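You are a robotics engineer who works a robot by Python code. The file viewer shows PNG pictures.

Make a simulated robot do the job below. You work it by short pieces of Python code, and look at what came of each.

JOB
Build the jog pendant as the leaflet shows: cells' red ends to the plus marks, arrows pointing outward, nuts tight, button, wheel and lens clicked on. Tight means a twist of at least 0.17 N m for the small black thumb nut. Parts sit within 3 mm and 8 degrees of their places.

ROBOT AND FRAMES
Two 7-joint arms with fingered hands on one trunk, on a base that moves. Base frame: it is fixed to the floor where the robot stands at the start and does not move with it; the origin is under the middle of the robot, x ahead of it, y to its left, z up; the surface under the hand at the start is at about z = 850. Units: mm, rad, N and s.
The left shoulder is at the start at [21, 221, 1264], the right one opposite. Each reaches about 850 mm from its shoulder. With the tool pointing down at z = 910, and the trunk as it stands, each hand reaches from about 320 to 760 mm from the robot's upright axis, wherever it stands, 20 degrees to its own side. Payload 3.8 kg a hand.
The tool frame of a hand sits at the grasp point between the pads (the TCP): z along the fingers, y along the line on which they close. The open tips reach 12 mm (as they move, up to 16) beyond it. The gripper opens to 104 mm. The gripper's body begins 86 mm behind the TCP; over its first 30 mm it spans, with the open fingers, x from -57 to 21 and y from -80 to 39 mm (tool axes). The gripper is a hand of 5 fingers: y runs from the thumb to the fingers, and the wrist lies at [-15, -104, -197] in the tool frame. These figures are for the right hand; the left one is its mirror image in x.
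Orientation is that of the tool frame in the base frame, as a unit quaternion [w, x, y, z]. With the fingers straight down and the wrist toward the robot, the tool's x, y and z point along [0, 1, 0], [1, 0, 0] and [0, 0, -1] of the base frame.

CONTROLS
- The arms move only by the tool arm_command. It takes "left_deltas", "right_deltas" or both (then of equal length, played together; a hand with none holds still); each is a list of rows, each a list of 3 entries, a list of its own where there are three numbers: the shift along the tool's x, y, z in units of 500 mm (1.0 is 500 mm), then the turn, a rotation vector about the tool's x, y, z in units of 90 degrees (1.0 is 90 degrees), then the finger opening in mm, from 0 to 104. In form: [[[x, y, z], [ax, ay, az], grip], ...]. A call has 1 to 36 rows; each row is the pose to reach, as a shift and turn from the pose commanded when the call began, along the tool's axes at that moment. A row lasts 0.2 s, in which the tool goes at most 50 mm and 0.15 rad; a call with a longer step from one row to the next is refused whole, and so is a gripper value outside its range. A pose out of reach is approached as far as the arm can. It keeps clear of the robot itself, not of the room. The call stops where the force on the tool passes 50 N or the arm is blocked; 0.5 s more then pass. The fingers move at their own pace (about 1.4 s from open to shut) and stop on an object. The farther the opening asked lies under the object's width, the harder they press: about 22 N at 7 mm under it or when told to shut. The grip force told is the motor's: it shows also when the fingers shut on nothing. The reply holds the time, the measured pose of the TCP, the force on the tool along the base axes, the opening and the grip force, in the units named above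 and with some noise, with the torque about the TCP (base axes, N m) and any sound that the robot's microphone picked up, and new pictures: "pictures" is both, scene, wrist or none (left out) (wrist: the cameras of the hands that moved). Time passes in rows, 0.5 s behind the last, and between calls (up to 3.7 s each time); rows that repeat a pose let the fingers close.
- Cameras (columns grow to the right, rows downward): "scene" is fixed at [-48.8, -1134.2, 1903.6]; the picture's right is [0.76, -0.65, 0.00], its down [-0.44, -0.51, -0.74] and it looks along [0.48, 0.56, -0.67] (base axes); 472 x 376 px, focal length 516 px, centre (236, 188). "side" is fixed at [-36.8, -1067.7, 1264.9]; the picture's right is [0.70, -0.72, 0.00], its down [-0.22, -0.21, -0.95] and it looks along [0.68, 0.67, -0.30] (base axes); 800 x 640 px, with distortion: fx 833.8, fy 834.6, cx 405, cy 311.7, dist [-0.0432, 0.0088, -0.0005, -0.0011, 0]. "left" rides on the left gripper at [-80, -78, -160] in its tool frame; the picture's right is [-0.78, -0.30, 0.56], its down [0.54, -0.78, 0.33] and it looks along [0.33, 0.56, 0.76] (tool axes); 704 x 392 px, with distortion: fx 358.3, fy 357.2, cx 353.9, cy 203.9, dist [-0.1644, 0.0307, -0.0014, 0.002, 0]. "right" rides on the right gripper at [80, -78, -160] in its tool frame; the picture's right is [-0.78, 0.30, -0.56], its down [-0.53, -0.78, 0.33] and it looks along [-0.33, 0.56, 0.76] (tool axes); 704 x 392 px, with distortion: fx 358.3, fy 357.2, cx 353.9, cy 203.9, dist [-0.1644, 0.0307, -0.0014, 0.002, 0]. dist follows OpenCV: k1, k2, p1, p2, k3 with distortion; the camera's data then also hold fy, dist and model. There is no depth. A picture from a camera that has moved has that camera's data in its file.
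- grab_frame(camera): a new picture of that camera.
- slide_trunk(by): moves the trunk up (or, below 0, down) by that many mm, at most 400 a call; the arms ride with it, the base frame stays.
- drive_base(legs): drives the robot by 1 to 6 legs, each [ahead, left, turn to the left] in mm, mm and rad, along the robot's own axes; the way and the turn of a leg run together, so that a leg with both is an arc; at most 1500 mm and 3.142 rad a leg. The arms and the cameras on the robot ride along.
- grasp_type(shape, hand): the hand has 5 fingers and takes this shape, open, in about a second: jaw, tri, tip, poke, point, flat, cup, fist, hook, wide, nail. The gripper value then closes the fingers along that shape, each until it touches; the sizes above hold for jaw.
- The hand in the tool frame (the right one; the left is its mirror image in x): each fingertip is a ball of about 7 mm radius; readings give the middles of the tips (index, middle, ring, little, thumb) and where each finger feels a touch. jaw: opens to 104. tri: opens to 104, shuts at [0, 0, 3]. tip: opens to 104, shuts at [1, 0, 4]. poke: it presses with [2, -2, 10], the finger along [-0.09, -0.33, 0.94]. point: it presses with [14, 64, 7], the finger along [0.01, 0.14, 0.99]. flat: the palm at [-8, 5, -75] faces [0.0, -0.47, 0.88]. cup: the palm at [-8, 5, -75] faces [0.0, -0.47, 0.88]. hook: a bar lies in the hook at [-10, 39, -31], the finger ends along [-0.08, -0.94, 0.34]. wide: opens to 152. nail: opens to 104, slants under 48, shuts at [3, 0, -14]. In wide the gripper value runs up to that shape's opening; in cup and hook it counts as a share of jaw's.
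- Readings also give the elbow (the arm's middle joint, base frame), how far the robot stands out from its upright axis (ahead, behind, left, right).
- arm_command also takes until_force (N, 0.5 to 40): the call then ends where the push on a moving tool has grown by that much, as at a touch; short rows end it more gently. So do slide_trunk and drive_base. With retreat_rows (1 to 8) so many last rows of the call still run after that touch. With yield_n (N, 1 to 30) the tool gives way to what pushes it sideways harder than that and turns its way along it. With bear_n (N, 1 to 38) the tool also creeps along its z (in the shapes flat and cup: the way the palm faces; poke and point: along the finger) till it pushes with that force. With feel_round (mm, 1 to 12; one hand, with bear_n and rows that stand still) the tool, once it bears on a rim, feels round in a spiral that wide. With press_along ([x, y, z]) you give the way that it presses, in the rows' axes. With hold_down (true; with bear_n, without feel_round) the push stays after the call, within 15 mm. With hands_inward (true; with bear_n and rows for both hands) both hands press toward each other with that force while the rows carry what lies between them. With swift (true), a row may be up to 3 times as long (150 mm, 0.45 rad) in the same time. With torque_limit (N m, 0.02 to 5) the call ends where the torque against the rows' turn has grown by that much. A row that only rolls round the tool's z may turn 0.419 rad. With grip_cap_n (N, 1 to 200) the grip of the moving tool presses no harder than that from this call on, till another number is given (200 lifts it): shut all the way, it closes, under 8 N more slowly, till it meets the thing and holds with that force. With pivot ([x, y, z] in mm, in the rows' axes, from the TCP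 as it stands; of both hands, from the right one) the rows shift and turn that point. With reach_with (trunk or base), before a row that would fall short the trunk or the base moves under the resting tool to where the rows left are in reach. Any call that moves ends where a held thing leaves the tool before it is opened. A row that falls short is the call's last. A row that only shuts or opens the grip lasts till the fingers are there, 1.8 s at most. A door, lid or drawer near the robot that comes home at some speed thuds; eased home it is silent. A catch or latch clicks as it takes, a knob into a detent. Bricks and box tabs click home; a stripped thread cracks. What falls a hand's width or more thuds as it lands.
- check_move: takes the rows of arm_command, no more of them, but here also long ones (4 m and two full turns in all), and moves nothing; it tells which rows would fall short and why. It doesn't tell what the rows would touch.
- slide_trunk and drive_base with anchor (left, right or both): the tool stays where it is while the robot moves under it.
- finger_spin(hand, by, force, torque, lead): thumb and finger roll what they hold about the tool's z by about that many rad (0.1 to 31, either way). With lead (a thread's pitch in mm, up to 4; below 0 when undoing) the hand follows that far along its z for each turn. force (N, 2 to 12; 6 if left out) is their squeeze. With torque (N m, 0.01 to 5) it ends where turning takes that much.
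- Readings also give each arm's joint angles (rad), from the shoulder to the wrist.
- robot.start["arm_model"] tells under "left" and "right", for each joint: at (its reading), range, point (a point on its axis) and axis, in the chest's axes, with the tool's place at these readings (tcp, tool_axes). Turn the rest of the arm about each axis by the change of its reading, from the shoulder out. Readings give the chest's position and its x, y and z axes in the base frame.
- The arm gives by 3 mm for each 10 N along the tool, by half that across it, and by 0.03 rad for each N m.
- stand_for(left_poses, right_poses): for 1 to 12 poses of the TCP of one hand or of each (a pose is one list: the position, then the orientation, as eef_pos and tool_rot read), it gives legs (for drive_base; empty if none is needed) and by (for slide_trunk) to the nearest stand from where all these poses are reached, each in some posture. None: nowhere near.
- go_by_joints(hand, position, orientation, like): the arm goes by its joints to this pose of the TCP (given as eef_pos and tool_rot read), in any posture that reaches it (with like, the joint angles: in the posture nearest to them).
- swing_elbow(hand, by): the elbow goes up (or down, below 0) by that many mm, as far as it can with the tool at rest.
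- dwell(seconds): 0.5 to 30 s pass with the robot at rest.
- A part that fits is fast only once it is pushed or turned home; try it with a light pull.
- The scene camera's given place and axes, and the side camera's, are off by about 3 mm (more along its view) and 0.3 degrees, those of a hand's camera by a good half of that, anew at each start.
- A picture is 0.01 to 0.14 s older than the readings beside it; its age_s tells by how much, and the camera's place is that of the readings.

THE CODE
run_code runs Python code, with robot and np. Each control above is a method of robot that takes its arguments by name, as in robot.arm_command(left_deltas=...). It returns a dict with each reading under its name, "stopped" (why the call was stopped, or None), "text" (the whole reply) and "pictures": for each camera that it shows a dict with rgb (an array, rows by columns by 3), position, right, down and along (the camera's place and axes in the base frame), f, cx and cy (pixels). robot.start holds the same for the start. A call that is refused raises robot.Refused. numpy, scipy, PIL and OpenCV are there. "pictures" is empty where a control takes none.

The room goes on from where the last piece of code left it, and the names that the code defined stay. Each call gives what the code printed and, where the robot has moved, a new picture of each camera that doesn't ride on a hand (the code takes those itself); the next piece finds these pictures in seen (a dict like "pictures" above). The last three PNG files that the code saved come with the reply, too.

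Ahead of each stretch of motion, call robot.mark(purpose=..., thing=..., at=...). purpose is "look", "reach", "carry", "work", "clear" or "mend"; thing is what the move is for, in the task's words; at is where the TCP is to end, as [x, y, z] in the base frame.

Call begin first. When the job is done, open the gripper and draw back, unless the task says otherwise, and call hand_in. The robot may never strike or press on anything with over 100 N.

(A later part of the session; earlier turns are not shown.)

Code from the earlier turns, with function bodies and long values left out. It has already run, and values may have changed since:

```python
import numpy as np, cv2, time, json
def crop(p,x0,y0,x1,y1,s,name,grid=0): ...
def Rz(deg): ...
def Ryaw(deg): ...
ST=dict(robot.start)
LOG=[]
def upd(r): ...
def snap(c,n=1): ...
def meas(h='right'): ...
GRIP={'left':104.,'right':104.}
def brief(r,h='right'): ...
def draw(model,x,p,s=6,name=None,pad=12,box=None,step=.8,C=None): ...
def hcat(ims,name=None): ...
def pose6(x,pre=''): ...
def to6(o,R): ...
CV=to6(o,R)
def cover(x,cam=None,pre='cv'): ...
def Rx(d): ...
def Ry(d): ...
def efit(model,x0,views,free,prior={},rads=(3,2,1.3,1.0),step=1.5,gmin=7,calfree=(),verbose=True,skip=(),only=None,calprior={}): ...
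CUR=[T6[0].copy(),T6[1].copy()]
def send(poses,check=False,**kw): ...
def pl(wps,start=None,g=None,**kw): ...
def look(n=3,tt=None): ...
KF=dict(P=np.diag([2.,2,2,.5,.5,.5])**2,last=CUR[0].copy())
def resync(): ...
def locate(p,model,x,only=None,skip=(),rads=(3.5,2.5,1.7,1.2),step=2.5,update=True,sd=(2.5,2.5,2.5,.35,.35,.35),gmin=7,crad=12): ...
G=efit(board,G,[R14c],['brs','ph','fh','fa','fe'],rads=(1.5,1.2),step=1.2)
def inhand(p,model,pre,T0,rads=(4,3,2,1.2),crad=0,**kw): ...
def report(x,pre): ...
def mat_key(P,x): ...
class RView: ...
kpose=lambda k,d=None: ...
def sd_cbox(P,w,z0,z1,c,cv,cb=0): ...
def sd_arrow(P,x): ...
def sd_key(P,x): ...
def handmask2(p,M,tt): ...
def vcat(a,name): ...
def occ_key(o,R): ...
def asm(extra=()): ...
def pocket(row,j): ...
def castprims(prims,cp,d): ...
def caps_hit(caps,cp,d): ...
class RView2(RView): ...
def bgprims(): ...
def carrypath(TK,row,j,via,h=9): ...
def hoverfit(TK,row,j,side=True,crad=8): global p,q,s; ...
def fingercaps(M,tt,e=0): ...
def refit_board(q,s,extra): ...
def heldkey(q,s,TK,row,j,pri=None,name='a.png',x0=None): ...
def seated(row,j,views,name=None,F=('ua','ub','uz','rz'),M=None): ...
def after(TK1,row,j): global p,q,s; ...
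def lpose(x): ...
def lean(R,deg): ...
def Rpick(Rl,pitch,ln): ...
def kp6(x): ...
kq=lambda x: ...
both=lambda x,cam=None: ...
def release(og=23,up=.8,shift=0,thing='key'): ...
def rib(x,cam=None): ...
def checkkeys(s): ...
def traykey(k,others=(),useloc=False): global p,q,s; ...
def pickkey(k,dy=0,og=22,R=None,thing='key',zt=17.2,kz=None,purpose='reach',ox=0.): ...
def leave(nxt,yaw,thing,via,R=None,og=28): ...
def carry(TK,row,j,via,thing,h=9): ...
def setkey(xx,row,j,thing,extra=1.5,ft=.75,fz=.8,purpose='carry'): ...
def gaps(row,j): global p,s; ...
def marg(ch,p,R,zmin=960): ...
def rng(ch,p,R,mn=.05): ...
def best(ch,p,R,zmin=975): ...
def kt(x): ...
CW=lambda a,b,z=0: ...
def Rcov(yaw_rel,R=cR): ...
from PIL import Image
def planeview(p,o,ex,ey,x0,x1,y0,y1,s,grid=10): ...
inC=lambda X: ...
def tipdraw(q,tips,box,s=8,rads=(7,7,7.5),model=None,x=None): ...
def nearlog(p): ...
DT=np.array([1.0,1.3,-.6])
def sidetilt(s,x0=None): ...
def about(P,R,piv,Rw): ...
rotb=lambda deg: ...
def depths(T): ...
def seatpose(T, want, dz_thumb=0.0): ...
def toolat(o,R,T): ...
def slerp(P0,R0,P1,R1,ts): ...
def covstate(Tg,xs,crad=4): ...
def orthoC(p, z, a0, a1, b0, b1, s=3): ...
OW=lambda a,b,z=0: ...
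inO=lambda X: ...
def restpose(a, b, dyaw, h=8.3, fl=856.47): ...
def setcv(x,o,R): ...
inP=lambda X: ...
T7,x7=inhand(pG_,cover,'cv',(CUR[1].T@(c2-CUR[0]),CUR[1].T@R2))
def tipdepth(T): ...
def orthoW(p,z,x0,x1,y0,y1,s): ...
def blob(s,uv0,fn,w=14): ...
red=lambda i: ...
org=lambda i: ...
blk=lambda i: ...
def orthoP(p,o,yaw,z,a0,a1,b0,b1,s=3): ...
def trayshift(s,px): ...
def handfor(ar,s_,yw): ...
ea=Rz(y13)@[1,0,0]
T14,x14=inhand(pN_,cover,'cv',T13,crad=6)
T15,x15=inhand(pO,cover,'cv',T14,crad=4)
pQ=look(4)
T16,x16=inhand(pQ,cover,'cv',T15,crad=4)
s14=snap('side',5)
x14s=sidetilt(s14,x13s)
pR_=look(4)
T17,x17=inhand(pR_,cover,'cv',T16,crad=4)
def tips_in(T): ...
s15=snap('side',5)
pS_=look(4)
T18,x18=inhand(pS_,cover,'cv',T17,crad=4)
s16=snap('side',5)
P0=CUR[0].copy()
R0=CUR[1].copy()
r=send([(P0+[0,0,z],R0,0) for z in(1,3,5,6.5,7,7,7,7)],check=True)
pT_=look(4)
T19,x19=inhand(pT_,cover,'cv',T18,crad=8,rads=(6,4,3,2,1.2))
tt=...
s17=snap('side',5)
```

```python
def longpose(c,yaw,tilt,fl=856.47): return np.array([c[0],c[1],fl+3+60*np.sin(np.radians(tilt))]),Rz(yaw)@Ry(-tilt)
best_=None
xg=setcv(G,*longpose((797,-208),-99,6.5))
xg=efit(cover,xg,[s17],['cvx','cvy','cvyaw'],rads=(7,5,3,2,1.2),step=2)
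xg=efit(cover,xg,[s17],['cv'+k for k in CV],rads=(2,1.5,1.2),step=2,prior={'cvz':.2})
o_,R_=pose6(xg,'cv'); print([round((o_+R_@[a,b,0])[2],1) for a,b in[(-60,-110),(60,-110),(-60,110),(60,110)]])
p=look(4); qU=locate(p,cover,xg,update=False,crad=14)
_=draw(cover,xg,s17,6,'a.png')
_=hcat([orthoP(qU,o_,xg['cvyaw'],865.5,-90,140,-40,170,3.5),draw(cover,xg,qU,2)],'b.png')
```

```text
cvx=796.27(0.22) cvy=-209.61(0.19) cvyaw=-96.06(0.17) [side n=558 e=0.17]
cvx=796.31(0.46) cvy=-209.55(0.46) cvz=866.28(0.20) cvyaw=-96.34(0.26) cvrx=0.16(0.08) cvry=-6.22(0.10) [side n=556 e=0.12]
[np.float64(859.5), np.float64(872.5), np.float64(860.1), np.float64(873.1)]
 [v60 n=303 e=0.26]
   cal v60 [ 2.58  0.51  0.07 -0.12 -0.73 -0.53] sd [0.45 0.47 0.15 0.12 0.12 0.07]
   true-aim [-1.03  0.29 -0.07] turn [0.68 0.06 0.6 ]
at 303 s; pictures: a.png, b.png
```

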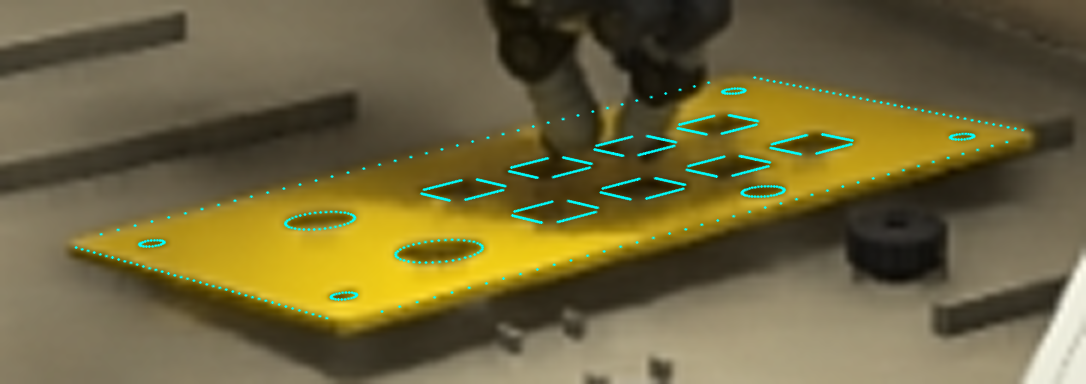

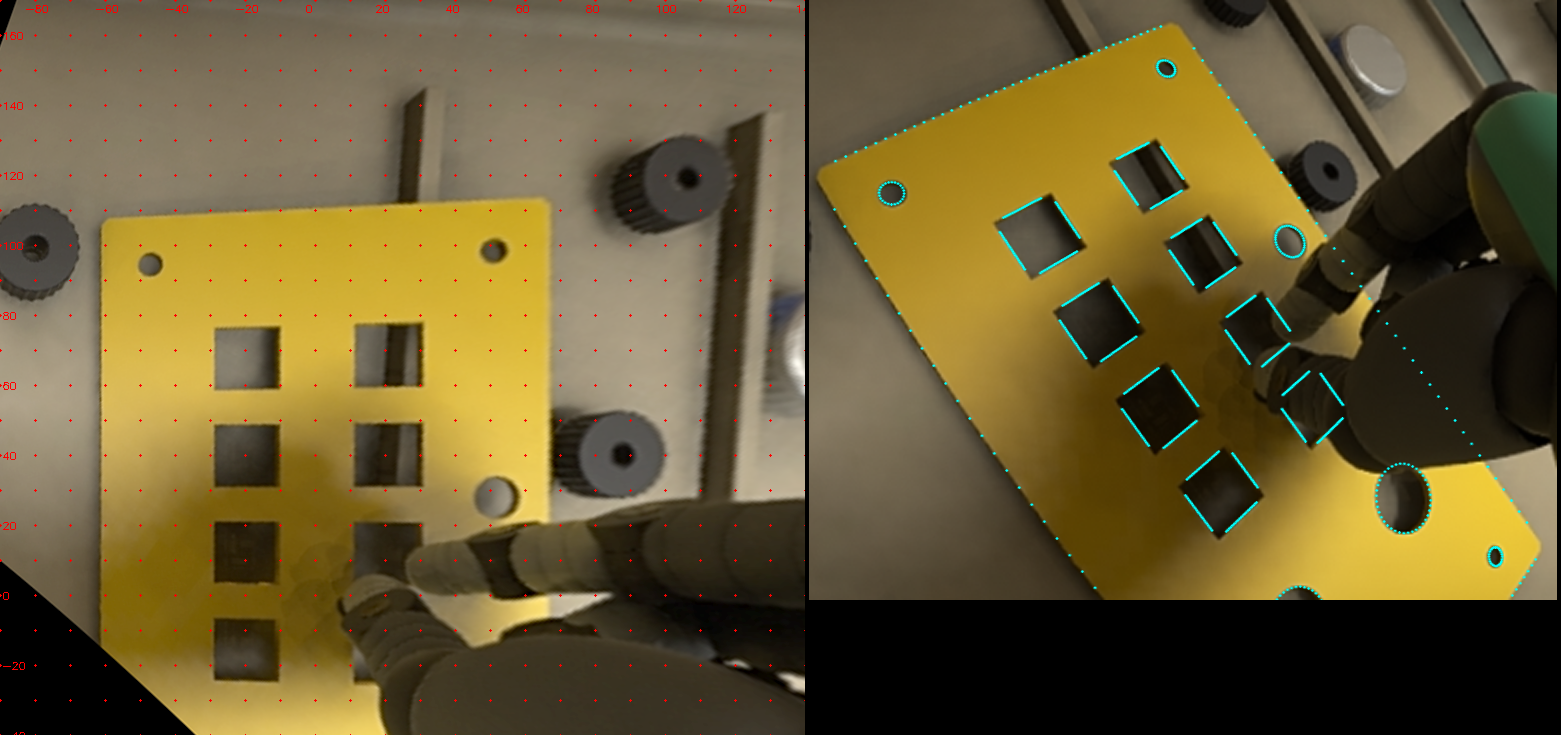

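```python
import inspect
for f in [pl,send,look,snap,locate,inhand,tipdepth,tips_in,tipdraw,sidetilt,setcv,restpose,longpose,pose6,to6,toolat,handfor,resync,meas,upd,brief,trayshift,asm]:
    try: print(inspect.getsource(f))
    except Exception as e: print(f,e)
print(CUR,GRIP,xg)
```

```text
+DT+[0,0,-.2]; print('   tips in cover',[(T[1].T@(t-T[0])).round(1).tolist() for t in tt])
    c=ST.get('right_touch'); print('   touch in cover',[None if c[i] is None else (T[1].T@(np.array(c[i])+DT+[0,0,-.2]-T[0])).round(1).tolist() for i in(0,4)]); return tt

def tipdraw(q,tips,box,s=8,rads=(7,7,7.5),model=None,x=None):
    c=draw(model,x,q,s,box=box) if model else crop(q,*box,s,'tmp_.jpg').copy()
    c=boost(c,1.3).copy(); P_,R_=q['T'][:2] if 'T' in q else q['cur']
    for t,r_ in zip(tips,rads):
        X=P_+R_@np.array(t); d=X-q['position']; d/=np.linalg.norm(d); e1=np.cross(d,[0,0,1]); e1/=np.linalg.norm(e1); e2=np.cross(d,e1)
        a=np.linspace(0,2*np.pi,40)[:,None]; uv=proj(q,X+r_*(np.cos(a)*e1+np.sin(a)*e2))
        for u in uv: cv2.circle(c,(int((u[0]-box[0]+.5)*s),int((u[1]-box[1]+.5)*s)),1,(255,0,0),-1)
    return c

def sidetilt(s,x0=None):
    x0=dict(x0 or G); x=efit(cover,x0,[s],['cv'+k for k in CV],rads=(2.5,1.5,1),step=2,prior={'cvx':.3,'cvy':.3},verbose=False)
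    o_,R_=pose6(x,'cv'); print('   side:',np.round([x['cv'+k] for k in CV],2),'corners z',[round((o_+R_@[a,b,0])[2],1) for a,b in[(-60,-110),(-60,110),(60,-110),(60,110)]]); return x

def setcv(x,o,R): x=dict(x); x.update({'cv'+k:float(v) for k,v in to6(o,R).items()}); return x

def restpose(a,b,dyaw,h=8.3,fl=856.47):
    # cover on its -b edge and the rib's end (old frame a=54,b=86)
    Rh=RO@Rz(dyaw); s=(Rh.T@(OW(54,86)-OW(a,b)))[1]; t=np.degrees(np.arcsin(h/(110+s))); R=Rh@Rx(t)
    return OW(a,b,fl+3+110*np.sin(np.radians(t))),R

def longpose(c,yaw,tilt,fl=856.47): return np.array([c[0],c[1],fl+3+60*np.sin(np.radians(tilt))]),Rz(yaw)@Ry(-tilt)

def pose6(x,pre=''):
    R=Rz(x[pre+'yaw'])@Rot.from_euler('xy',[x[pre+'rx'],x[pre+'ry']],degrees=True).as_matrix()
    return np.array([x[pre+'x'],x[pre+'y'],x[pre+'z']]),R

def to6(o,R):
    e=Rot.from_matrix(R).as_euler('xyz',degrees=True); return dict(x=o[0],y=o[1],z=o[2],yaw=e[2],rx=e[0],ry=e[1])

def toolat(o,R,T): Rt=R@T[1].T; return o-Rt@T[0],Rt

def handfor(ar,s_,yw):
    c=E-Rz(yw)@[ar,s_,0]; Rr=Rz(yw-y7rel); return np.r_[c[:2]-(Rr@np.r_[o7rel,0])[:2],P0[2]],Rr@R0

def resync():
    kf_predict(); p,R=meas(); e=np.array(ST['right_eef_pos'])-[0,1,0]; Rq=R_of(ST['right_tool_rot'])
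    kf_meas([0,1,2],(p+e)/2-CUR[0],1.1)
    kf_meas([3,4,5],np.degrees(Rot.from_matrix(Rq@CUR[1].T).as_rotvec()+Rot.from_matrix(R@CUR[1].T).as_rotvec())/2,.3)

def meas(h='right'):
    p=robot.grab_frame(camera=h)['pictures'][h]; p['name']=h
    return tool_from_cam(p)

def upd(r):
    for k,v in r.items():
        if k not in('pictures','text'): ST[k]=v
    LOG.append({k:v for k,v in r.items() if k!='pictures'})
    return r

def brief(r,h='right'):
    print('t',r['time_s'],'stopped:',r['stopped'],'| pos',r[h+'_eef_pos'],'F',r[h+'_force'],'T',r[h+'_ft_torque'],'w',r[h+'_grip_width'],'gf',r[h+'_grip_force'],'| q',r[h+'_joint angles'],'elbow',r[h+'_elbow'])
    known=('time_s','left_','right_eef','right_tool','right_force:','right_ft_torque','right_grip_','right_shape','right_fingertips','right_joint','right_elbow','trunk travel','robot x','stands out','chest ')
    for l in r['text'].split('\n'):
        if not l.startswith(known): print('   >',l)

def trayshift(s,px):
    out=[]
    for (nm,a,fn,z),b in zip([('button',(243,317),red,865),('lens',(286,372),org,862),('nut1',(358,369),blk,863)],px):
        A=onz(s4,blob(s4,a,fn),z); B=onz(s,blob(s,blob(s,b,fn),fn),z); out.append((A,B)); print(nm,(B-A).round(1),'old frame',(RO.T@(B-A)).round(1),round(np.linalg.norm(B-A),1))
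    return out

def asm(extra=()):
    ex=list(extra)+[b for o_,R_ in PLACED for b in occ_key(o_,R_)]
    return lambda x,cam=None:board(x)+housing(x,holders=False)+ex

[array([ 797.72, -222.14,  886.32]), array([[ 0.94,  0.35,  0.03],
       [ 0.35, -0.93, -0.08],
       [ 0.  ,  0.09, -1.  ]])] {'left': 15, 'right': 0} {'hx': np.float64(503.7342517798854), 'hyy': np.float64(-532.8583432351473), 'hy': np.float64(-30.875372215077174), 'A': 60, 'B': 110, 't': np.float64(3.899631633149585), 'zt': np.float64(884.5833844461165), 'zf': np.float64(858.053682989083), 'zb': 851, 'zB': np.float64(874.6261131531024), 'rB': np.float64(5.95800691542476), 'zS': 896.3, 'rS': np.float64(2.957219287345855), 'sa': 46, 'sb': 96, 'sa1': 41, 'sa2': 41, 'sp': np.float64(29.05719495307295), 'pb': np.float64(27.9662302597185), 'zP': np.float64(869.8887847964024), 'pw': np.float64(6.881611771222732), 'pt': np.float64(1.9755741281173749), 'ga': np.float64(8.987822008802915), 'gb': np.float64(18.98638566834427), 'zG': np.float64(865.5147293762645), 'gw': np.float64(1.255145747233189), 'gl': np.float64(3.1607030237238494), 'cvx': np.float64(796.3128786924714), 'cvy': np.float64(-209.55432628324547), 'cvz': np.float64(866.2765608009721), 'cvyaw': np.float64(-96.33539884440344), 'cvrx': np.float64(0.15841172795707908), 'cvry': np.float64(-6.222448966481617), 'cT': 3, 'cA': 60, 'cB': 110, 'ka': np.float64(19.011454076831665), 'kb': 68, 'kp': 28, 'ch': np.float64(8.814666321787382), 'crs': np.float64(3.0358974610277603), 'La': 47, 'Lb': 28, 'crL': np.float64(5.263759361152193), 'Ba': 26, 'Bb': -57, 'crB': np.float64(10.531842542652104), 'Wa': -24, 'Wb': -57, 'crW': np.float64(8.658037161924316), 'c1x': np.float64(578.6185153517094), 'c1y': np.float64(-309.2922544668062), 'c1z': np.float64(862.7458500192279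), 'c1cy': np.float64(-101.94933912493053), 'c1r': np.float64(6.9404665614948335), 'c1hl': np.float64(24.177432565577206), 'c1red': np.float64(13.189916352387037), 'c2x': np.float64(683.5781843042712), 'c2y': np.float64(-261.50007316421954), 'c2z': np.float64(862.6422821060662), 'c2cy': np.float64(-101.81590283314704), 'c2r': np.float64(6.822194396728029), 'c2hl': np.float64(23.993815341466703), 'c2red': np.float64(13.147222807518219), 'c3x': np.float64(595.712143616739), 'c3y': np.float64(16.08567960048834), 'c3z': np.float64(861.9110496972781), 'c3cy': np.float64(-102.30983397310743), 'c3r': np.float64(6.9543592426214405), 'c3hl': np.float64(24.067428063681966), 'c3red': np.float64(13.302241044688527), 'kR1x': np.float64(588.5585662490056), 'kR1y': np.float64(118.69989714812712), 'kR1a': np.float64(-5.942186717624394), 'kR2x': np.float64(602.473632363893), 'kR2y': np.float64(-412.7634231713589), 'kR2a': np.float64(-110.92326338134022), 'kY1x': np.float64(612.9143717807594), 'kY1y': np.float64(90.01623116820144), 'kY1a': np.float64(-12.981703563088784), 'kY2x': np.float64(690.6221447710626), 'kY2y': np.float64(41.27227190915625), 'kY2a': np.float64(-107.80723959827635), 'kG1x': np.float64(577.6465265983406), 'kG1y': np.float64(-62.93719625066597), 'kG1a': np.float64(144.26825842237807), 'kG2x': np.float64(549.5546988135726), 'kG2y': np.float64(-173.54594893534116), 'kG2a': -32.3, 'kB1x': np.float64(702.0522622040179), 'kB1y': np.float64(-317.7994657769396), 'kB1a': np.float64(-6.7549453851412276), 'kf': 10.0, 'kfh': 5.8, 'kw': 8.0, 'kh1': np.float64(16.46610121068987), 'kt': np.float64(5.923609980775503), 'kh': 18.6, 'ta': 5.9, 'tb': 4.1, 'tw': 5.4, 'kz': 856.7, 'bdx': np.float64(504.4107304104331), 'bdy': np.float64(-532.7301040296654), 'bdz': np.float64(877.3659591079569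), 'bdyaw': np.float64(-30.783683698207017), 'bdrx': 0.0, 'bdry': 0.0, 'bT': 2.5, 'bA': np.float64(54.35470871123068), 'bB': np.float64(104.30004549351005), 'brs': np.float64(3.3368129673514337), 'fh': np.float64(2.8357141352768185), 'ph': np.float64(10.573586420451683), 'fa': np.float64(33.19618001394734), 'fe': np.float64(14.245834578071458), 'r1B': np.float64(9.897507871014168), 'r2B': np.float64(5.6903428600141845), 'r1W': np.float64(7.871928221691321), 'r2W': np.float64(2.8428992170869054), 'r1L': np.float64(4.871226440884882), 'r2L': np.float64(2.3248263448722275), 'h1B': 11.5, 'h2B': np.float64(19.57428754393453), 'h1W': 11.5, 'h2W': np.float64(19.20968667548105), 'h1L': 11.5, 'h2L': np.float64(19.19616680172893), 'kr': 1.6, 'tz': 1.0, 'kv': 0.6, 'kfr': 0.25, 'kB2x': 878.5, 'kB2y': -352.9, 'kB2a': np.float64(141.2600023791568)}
at 303 s; pictures: none, as the robot has not moved
```

```python
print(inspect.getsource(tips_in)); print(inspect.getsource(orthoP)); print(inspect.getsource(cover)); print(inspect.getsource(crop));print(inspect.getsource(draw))
s18=snap('side','s18')
qV=look('qV')
```

```text
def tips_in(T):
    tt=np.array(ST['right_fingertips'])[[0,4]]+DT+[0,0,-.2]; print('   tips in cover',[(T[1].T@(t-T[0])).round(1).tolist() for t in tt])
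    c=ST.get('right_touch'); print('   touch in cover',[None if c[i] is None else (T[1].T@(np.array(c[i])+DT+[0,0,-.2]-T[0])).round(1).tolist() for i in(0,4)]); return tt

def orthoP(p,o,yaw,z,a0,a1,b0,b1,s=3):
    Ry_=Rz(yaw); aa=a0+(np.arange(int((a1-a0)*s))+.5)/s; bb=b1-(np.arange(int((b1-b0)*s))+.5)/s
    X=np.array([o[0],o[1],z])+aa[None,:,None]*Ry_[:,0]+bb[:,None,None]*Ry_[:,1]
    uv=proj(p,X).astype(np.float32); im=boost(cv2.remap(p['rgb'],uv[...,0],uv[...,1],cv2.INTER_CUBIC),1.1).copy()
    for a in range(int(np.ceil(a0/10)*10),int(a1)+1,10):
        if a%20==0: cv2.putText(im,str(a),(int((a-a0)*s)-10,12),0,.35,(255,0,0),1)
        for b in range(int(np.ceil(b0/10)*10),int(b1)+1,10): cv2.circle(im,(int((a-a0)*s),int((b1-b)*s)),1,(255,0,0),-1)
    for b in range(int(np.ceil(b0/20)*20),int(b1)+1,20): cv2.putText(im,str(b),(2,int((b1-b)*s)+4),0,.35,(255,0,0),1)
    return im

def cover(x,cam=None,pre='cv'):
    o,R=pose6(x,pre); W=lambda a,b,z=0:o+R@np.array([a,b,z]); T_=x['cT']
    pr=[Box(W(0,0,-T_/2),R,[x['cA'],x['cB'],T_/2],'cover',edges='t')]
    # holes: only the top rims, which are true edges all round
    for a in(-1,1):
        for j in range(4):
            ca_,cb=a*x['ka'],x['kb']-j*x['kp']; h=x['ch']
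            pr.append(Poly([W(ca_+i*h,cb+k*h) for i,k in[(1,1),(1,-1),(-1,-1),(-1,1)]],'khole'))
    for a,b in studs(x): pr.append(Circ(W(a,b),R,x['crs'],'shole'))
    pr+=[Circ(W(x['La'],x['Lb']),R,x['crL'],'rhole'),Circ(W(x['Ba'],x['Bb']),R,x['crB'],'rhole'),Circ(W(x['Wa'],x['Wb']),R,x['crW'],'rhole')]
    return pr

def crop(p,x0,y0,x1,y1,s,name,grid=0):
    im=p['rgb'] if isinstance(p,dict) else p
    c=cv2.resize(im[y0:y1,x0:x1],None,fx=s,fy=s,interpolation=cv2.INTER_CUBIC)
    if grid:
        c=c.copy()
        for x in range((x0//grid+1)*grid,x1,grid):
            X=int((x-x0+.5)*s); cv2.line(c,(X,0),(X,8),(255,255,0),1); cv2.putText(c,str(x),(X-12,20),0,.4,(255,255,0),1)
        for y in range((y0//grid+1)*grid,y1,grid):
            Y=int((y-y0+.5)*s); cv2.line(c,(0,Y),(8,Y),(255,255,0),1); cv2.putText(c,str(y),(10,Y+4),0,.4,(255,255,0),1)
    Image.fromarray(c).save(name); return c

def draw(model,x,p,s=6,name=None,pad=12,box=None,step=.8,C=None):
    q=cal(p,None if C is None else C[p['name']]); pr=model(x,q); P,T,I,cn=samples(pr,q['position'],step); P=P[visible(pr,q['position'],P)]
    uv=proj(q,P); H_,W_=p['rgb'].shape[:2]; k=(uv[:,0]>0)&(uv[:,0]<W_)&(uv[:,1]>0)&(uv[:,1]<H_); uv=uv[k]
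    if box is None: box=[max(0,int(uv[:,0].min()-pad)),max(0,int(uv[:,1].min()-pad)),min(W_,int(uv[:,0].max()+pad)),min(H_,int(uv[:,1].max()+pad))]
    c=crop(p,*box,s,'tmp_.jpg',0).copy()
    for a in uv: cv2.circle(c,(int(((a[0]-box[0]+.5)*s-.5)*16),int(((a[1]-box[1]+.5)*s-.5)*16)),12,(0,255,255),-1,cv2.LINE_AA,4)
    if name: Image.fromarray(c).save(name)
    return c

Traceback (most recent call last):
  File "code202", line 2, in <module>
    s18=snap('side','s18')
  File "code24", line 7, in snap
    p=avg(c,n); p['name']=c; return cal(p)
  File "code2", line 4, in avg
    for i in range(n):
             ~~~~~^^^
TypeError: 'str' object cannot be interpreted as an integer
at 303 s; pictures: none, as the robot has not moved
```

```python
s18=snap('side',4)
qV=look(3)
Image.fromarray(s18['rgb']).save('s18.png'); Image.fromarray(cv2.resize(qV['rgb'],None,fx=2,fy=2,interpolation=cv2.INTER_CUBIC)).save('qV.png')
sc=snap('scene',4); Image.fromarray(cv2.resize(sc['rgb'],None,fx=2,fy=2,interpolation=cv2.INTER_CUBIC)).save('sc.png')
print(ST['right_fingertips'],ST['right_joint angles'],ST['right_eef_pos'])
```

```text
[[1.4, 10.0, 3.9], [-9.1, -4.1, -47.3], [-25.5, -7.8, -55.7], [-35.2, -8.6, -61.9], [0.4, -7.3, 2.0]] [1.597, 0.576, -1.857, 0.934, 1.054, -1.587, 2.044] [797.7, -221.0, 886.3]
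at 303 s; pictures: s18.png, qV.png, sc.png
```

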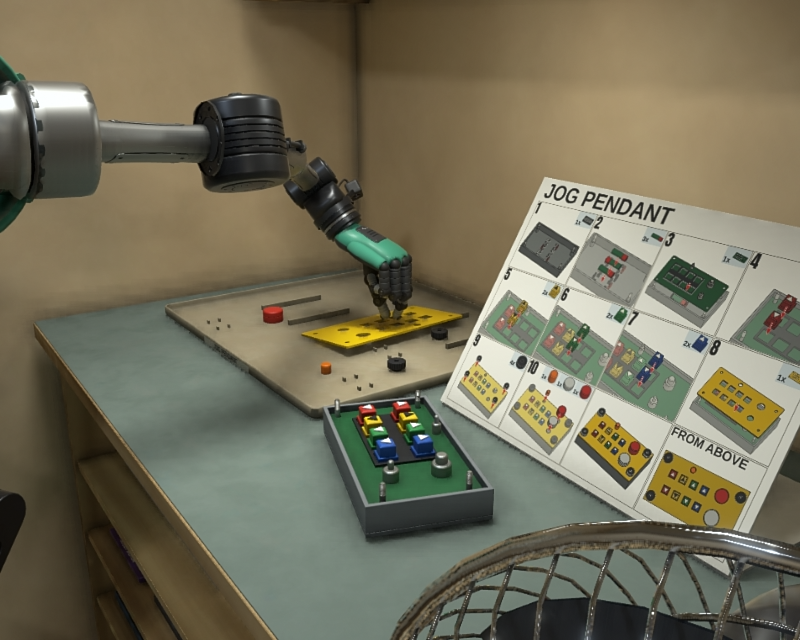

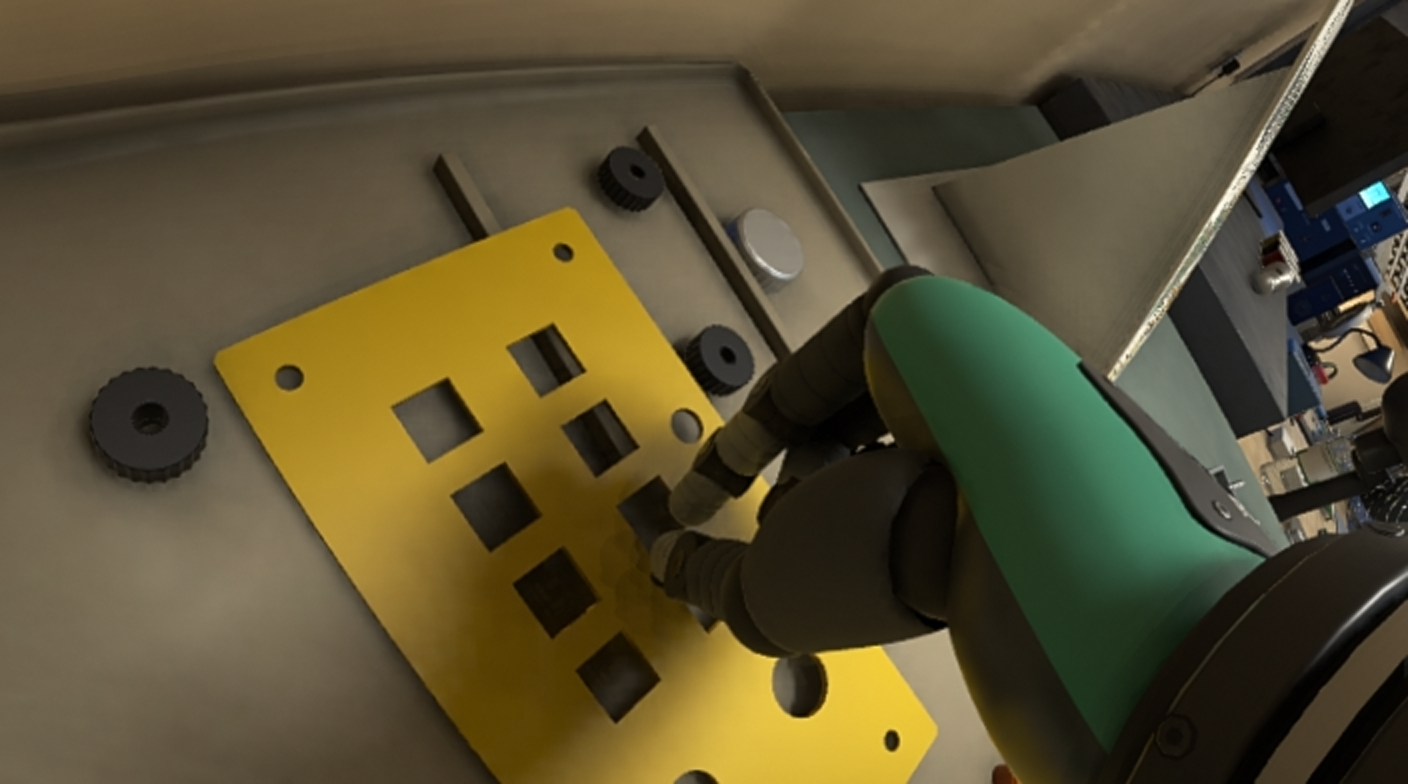

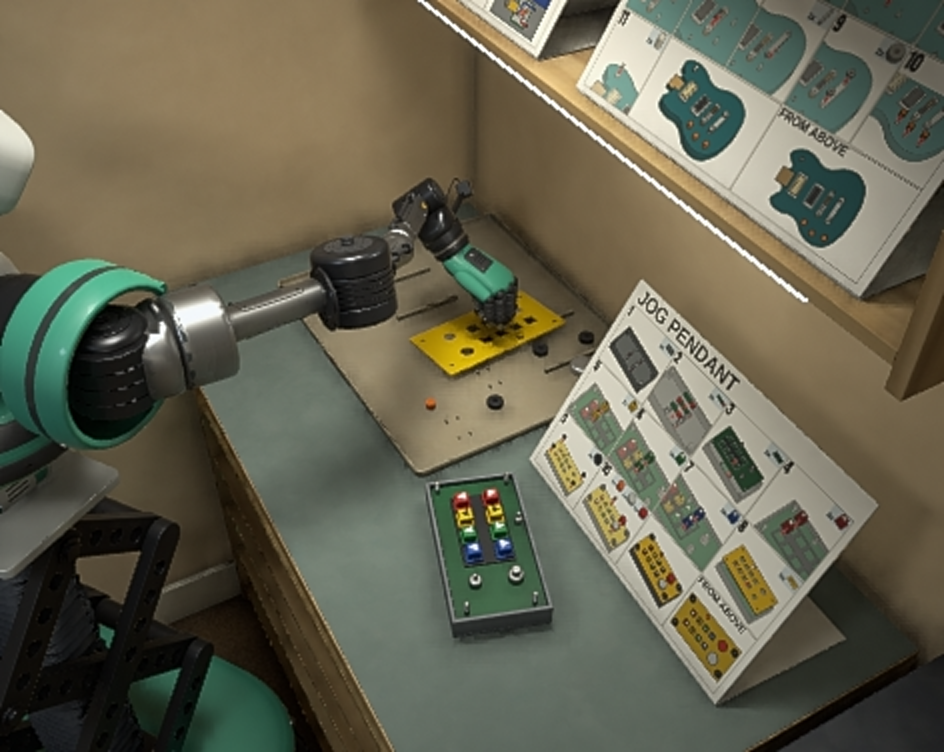

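```python
for L in LOG[-26:]:
    if 'right_eef_pos' in L: print(L['time_s'],L['stopped'] and L['stopped'][:25],L['right_eef_pos'],'F',L['right_force'],'w',L['right_grip_width'],'gf',L['right_grip_force'],L['right_fingertips'][0],L['right_fingertips'][4], None if not L.get('right_touch') else [i for i in range(5) if L['right_touch'][i] is not None])
x18=sidetilt(s18,xg)
qV=locate(qV,cover,xg,update=False,crad=4)
Image.fromarray(draw(cover,xg,qV,3)).save('a.png')
print(T7,T14,T15)
```

```text
262.5 None [703.2, -190.6, 882.1] F [0.3, -0.5, 0.6] w 34.5 gf 0.0 [9.0, 26.1, 4.7] [0.1, -26.2, 3.1] None
263.8 None [704.0, -191.8, 869.6] F [0.0, -0.4, 2.6] w 36.1 gf 0.1 [9.0, 26.1, 4.7] [0.1, -26.2, 3.1] [4]
265.8 None [703.4, -193.7, 868.4] F [0.4, 0.4, 2.8] w 23.8 gf 21.8 [9.5, 19.0, 4.7] [0.0, -21.6, 3.2] [0, 1, 4]
266.9 None [703.8, -193.1, 870.0] F [0.2, 0.7, -1.2] w 23.7 gf 22.2 [9.5, 19.0, 4.7] [0.0, -21.6, 3.2] [0, 1, 4]
268.2 None [702.8, -191.6, 871.7] F [-1.0, 0.8, -0.1] w 23.7 gf 22.0 [9.5, 19.0, 4.7] [0.0, -21.6, 3.2] [0, 1, 4]
269.7 None [701.4, -191.5, 872.6] F [0.2, -1.1, -0.1] w 23.6 gf 22.3 [9.5, 19.0, 4.7] [0.3, -21.6, 3.3] [0, 1, 4]
270.7 None [701.4, -191.5, 872.6] F [0.1, -0.9, 0.0] w 23.6 gf 22.1 [9.5, 19.0, 4.7] [0.3, -21.6, 3.3] [0, 1, 4]
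271.7 None [701.4, -191.5, 872.6] F [0.4, -0.4, -0.3] w 23.6 gf 22.2 [9.5, 19.0, 4.7] [0.3, -21.6, 3.3] [0, 1, 4]
273.3 stopped in row 6 (right h [701.9, -193.0, 874.0] F [-0.8, -2.0, 2.2] w 3.9 gf 0.1 [8.7, 10.5, 4.2] [0.2, -9.5, 3.7] [1]
275.4 None [695.9, -162.4, 896.8] F [0.4, -0.5, -0.1] w 29.3 gf 0.0 [8.4, 22.2, 3.9] [0.1, -23.3, 3.0] None
276.3 None [696.0, -162.0, 897.7] F [0.3, -0.6, 0.5] w 97.2 gf 0.0 [-0.2, 57.5, 2.2] [-0.3, -58.1, 2.3] None
278.5 None [696.6, -160.5, 880.6] F [-0.1, 0.0, 0.5] w 29.3 gf 0.1 [-0.1, 20.6, 4.4] [-0.4, -21.8, 3.8] None
279.4 None [696.0, -160.7, 869.5] F [-0.8, -0.4, 1.3] w 27.3 gf 0.0 [0.3, 21.7, 3.9] [-0.4, -21.8, 3.8] [0, 4]
280.4 None [695.6, -161.0, 869.3] F [0.2, 0.2, 2.1] w 24.4 gf 3.2 [-0.2, 19.3, 4.3] [-0.4, -18.7, 3.3] [0, 4]
282.7 None [743.8, -189.8, 869.1] F [-3.3, 2.6, 3.4] w 24.8 gf 3.9 [0.2, 17.9, 3.2] [-0.3, -19.8, 3.0] [0, 4]
284.7 None [767.9, -199.1, 869.4] F [-7.0, 1.9, 5.6] w 22.4 gf 4.0 [-0.1, 18.2, 3.8] [-3.0, -21.7, 3.8] [0, 4]
287.0 None [720.0, -175.2, 868.9] F [1.9, -0.6, 2.9] w 24.7 gf 4.9 [0.1, 18.8, 4.5] [2.1, -16.7, 2.8] [0, 4]
290.5 stopped in row 8 (right h [781.2, -193.4, 868.8] F [1.6, -1.0, 2.7] w 23.0 gf 4.1 [0.6, 17.5, 4.8] [-0.8, -18.8, 2.8] [0, 4]
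291.8 stopped in row 3 (right h [789.3, -197.6, 869.0] F [2.3, -0.3, 2.4] w 23.2 gf 3.8 [-0.4, 18.0, 3.8] [-0.1, -19.3, 2.8] [0, 4]
293.7 None [798.0, -214.7, 868.0] F [-0.8, 1.7, 4.3] w 23.4 gf 3.9 [-0.3, 15.9, 3.9] [1.6, -21.6, 2.9] [0, 4]
295.2 None [796.7, -221.5, 868.4] F [-0.3, 3.0, 7.4] w 26.5 gf 3.8 [0.3, 18.3, 2.7] [0.2, -20.1, 2.9] [0, 4]
296.5 None [798.4, -220.9, 868.2] F [1.0, 1.4, 7.6] w 22.6 gf 22.3 [0.2, 17.6, 2.7] [0.7, -18.3, 3.6] [0, 4]
298.2 None [797.3, -221.1, 873.9] F [0.7, 0.8, 6.2] w 18.4 gf 22.2 [0.9, 13.7, 2.1] [-0.3, -12.5, 1.5] [0, 4]
299.3 None [797.3, -221.0, 873.8] F [-0.2, 1.9, 9.0] w 18.0 gf 21.8 [0.9, 13.7, 2.1] [-0.3, -12.5, 1.5] [0, 4]
301.0 None [796.0, -222.0, 878.5] F [-0.3, -0.7, -1.7] w 18.1 gf 9.9 [0.7, 12.6, 3.8] [-0.9, -11.4, 2.2] [0, 4]
303.3 stopped in row 8 (right h [797.7, -221.0, 886.3] F [-0.2, 0.1, -0.2] w 0.6 gf 0.1 [1.4, 10.0, 3.9] [0.4, -7.3, 2.0] None
   side: [ 796.31 -209.56  866.28  -96.34    0.16   -6.23] corners z [np.float64(859.5), np.float64(860.1), np.float64(872.5), np.float64(873.1)]
 [v61 n=303 e=0.26]
   cal v61 [ 2.57  0.5   0.07 -0.12 -0.72 -0.53] sd [0.45 0.47 0.15 0.12 0.12 0.07]
   true-aim [-1.03  0.29 -0.07] turn [0.68 0.07 0.6 ]
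(array([3.25, 2.46, 4.57]), array([[-0.57,  0.82, -0.04],
       [ 0.82,  0.57,  0.02],
       [ 0.04, -0.02, -1.  ]])) (array([4.23, 1.08, 1.74]), array([[-0.57,  0.82,  0.02],
       [ 0.82,  0.57, -0.01],
       [-0.02,  0.01, -1.  ]])) (array([4.  , 2.07, 1.55]), array([[-0.56,  0.83,  0.02],
       [ 0.83,  0.56, -0.01],
       [-0.02,  0.01, -1.  ]]))
at 303 s; pictures: a.png
```

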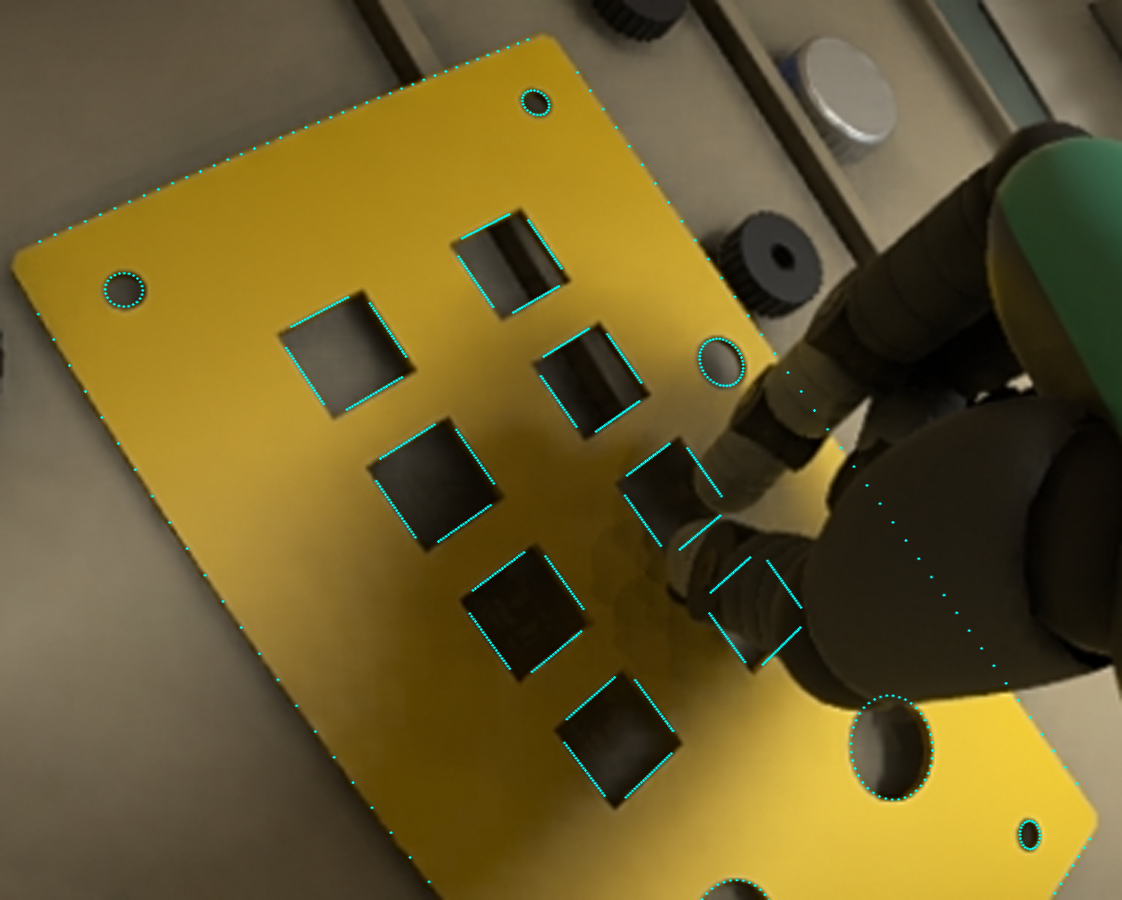

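```python
qV=locate(look(3),cover,xg,update=True,crad=4)
oc,Rc_=pose6(xg,'cv'); yw=xg['cvyaw']
Rt=Ryaw(yw+34.5)@Rx(-3.3)
bi=np.array([.9,22.5,3.0]); bt=np.array([.6,-20.5,1.9])
mid=oc+Rc_@[-.25,-2.25,0]
P=mid-Rt@((bi+bt)/2); P[2]=856.47+8.15+.3-(Rt@bt)[2]
print(P,[(Rc_.T@(P+Rt@b-oc)).round(1) for b in(bi,bt)])
Pins,Rins=P.copy(),Rt
robot.mark(purpose='mend',thing='yellow cover',at=P.round(1).tolist())
r=send(pl([(P+[0,0,13],Rt,28)],v=6,w=.04),check=True,grip_cap_n=4)
q=locate(look(3),cover,xg,update=False,crad=3)
tt=np.array(ST['right_fingertips'])[[0,4]]+DT+[0,0,-.2]
print([(Rc_.T@(q['T'][0]+q['T'][1]@t-[0,0,13]-oc)).round(1) for t in tt])
Image.fromarray(tipdraw(q,tt,(270,200,410,330),7,model=cover,x=xg)).save('a.png')
```

```text
[v62 n=303 e=0.26]
   cal v62 [ 2.56  0.5   0.07 -0.13 -0.72 -0.53] sd [0.45 0.47 0.15 0.12 0.12 0.07]
   true-aim [-1.03  0.3  -0.06] turn [0.68 0.07 0.6 ]
[ 792.9  -208.41  868.  ] [array([17.3, 10. , -1.9]), array([-17.9, -14.5,   0.6])]
t 304.8 stopped: None | pos [793.8, -208.1, 881.4] F [-0.4, -0.4, -0.8] T [-0.01, -0.04, 0.0] w 24.9 gf 0.0 | q [1.602, 0.627, -1.85, 1.044, 1.031, -1.531, 2.0] elbow [486.5, -325.4, 1168.6]
   > right joints allow a turn about the tool's z of: [0.524, -2.618]
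   aim [ 792.9  -208.41  881.  ] cam-aim [ 0.98 -1.64 -0.43] eef-aim [0.9  0.31 0.4 ] turn [0.37 0.27 0.34] 5 rows; tips [-0.1, 20.1, 4.1] [0.9, -22.5, 3.1]
 [v63 n=317 e=0.25]
   cal v63 [ 2.28 -1.54 -0.34 -0.25 -0.49 -0.36] sd [0.42 0.44 0.14 0.11 0.11 0.06]
   true-aim [ 0.09 -0.43  1.14] turn [0.55 0.19 0.31]
[array([16.8,  9.7, -1.3]), array([-18.7, -13.8,   1.6])]
at 305 s; pictures: scene, side, a.png
```

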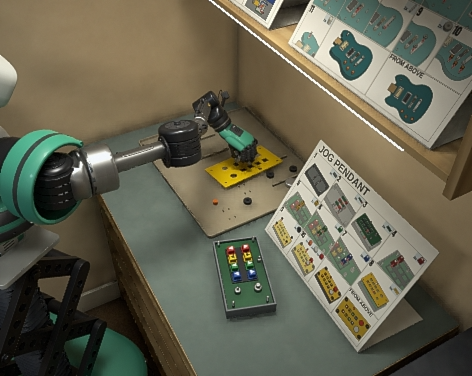

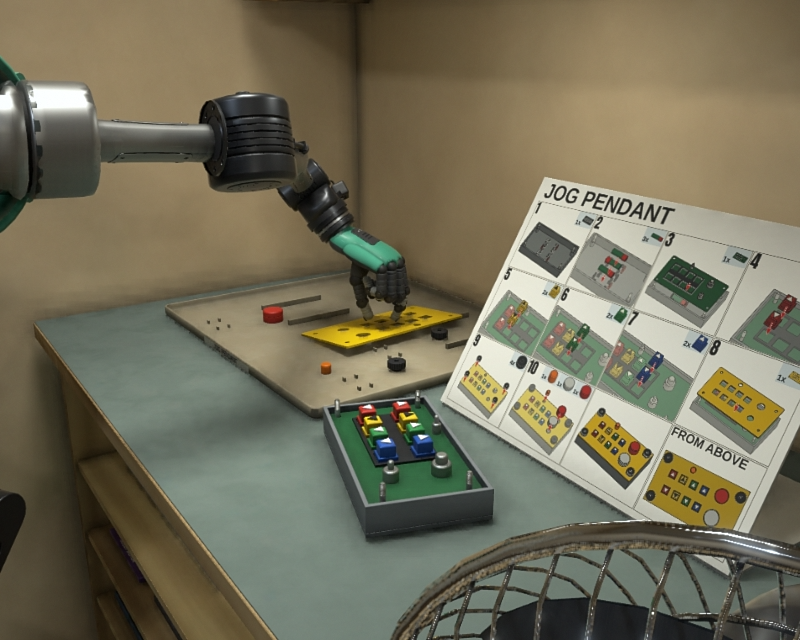

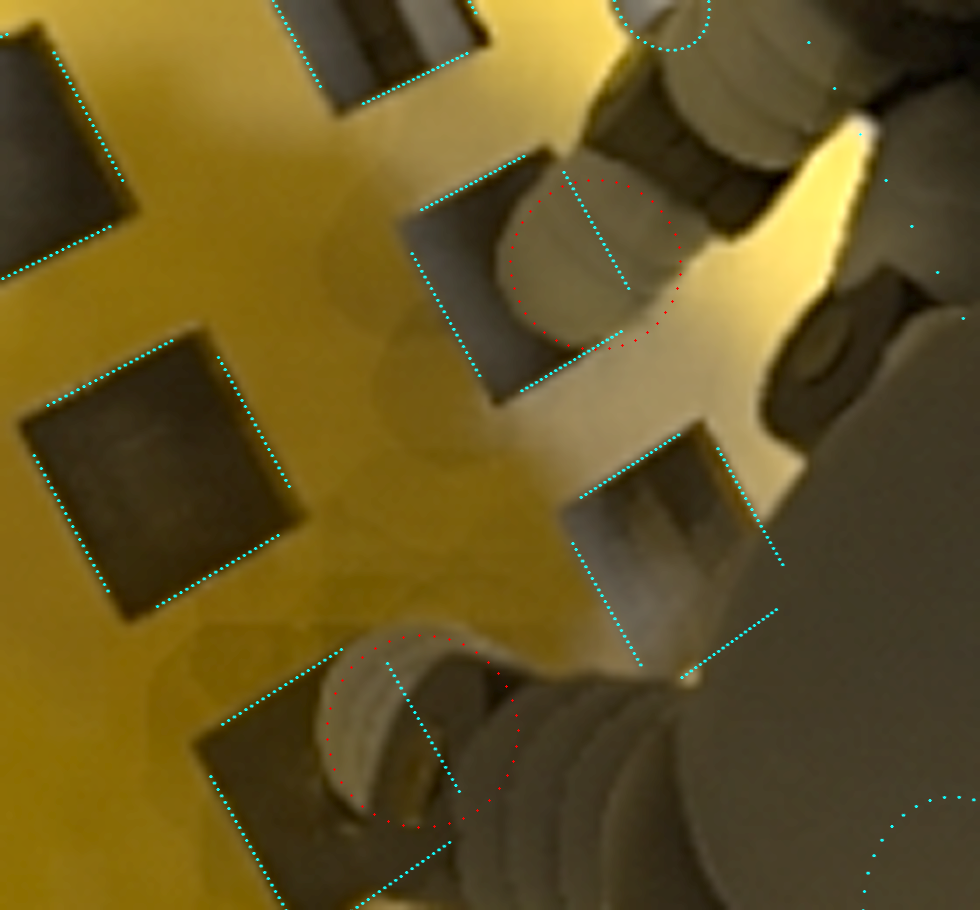

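```python
CUR[0]=q['T'][0].copy(); KF['last']=CUR[0].copy()
r=send(pl([(Pins,Rins,28)],v=6,w=.04)+[(Pins,Rins,28)]*2); print(r.get('right_touch'))
q=locate(look(3),cover,xg,update=False,crad=0)
Tq=(q['T'][1].T@(oc-q['T'][0]),q['T'][1].T@Rc_); tipdepth(Tq); print(Tq[0])
Image.fromarray(tipdraw(q,tipdepth(Tq),(270,200,410,330),7,model=cover,x=xg)).save('a.png')
```

```text
t 306.0 stopped: None | pos [794.2, -207.1, 868.4] F [1.0, -0.6, 3.0] T [0.06, 0.04, -0.03] w 26.0 gf 0.1 | q [1.574, 0.614, -1.848, 1.023, 1.025, -1.511, 2.009] elbow [488.5, -317.8, 1160.0]
   > right_mean force: [-0.15, -0.9, 1.94]
   > right_touch: [[3.8, 15.9, 4.6], -, -, -, [4.3, -24.8, 11.6]]
   > right joints allow a turn about the tool's z of: [0.349, -1.571]
   aim [ 792.9  -208.41  868.  ] cam-aim [ 0.24 -0.51  0.13] eef-aim [1.3  1.31 0.4 ] turn [0.56 0.16 0.33] 6 rows; tips [-0.2, 21.1, 3.5] [0.9, -22.5, 3.1]
[[3.8, 15.9, 4.6], None, None, None, [4.3, -24.8, 11.6]]
 [v64 n=291 e=0.26]
   cal v64 [ 2.58 -0.82 -0.24 -0.3  -0.43 -0.17] sd [0.37 0.4  0.14 0.1  0.11 0.06]
   true-aim [-0.83 -0.35  0.97] turn [0.53 0.11 0.12]
   balls in cover [[17.73, 9.15, -1.17], [-18.67, -14.71, 1.85]]
[3.35 2.58 2.83]
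   balls in cover [[17.73, 9.15, -1.17], [-18.67, -14.71, 1.85]]
at 306 s; pictures: scene, side, a.png
```

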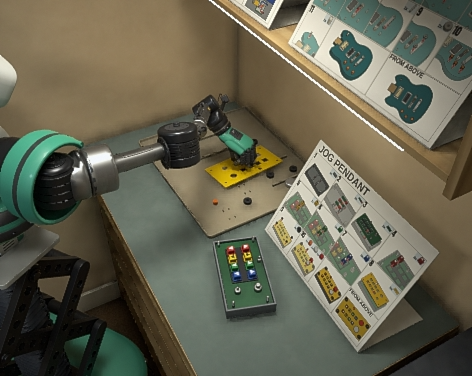

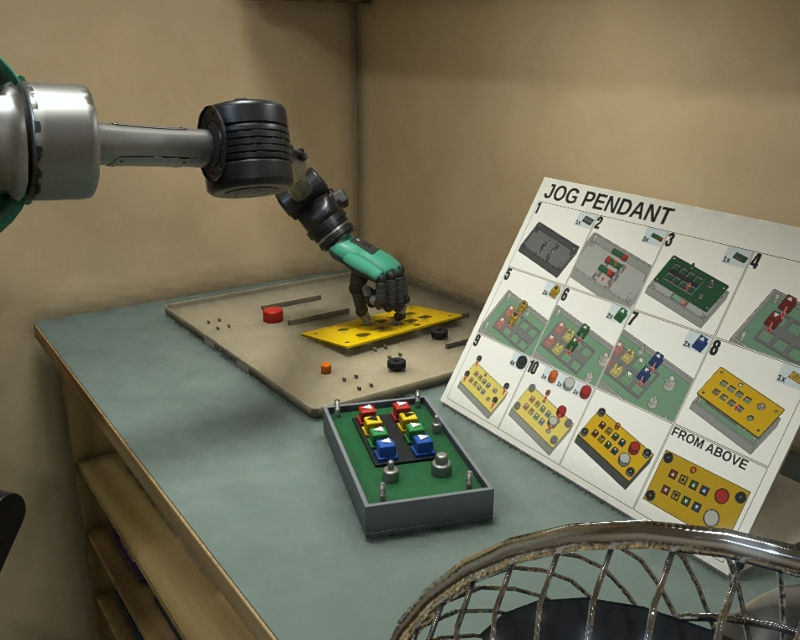

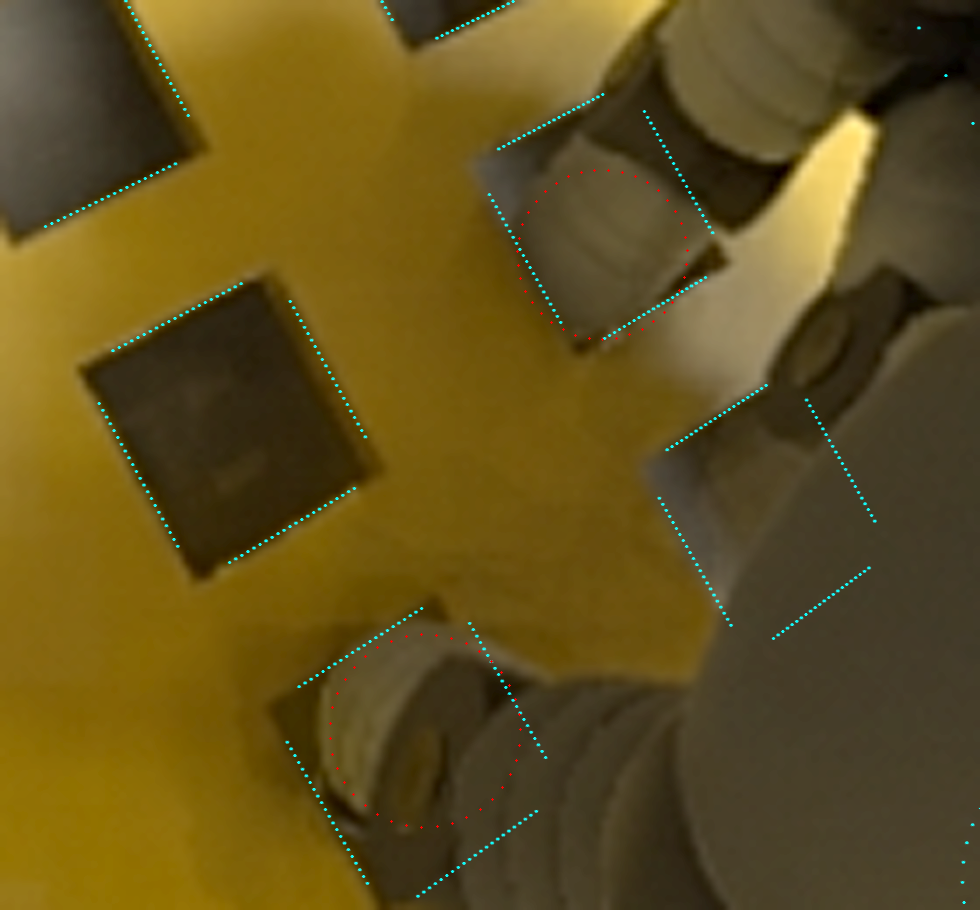

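```python
P1=CUR[0].copy(); Rh=Rz(yw)
robot.mark(purpose='mend',thing='yellow cover',at=(P1+Rh@[14,0,0]+[0,0,.5]).round(1).tolist())
rows=[(P1+[0,0,.3],Rins,18)]*3+pl([(P1+Rh@[14,0,0]+[0,0,.6],Rins,18)],start=(P1+[0,0,.3],Rins),g=18,v=4)+[(P1+Rh@[14,0,0]+[0,0,.6],Rins,18)]
r=send(rows,check=True,grip_cap_n=4); print(r.get('right_touch'))
s19=snap('side',4); x0=setcv(xg,oc+Rh@[12,0,0]+[0,0,1],Rc_); x19=sidetilt(s19,x0)
o9,R9=pose6(x19,'cv'); print('moved',Rh.T@(o9-oc))
trayshift(s19,[(272,314),(326,368),(396,364)])
q=locate(look(3),cover,x19,update=False,crad=3)
Tq=(q['T'][1].T@(o9-q['T'][0]),q['T'][1].T@R9); tipdepth(Tq)
Image.fromarray(hcat([orthoP(q,o9,x19['cvyaw'],866,-110,130,-60,170,3),crop(s19,280,280,480,400,4,'t_.jpg')])).save('a.png')
```

```text
t 308.1 stopped: None | pos [792.2, -220.3, 867.7] F [-0.4, 1.3, 2.8] T [0.01, 0.03, 0.01] w 22.6 gf 3.8 | q [1.578, 0.658, -1.847, 1.061, 1.014, -1.504, 2.007] elbow [485.1, -330.9, 1163.5]
   > right_touch: [[0.8, 14.5, 3.9], -, -, -, [0.8, -16.0, 4.0]]
   > right joints allow a turn about the tool's z of: [0.524, -1.571]
   aim [ 791.36 -222.32  868.6 ] cam-aim [0.77 0.59 0.13] eef-aim [ 0.84  2.02 -0.9 ] turn [0.55 0.11 0.3 ] 9 rows; tips [1.1, 17.7, 4.3] [1.1, -20.0, 3.8]
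[[0.8, 14.5, 3.9], None, None, None, [0.8, -16.0, 4.0]]
   side: [ 794.85 -221.36  867.74  -96.2     1.68   -4.24] corners z [np.float64(860.1), np.float64(866.5), np.float64(869.0), np.float64(875.4)]
moved [11.89 -0.15  1.46]
button [ 41.2 -21.5   0. ] old frame [12.6 44.7  0. ] 46.5
lens [ 45.  -25.7   0. ] old frame [15.9 49.3  0. ] 51.8
nut1 [ 46.6 -23.7   0. ] old frame [13.7 50.4  0. ] 52.3
 [v65 n=295 e=0.25]
   cal v65 [ 3.64 -0.35 -0.44 -0.27 -0.7  -0.32] sd [0.36 0.39 0.14 0.1  0.1  0.05]
   true-aim [-1.31 -0.2   1.12] turn [0.74 0.09 0.34]
   balls in cover [[16.14, 7.92, -1.57], [-14.83, -13.49, 0.73]]
at 308 s; pictures: scene, side, a.png
```

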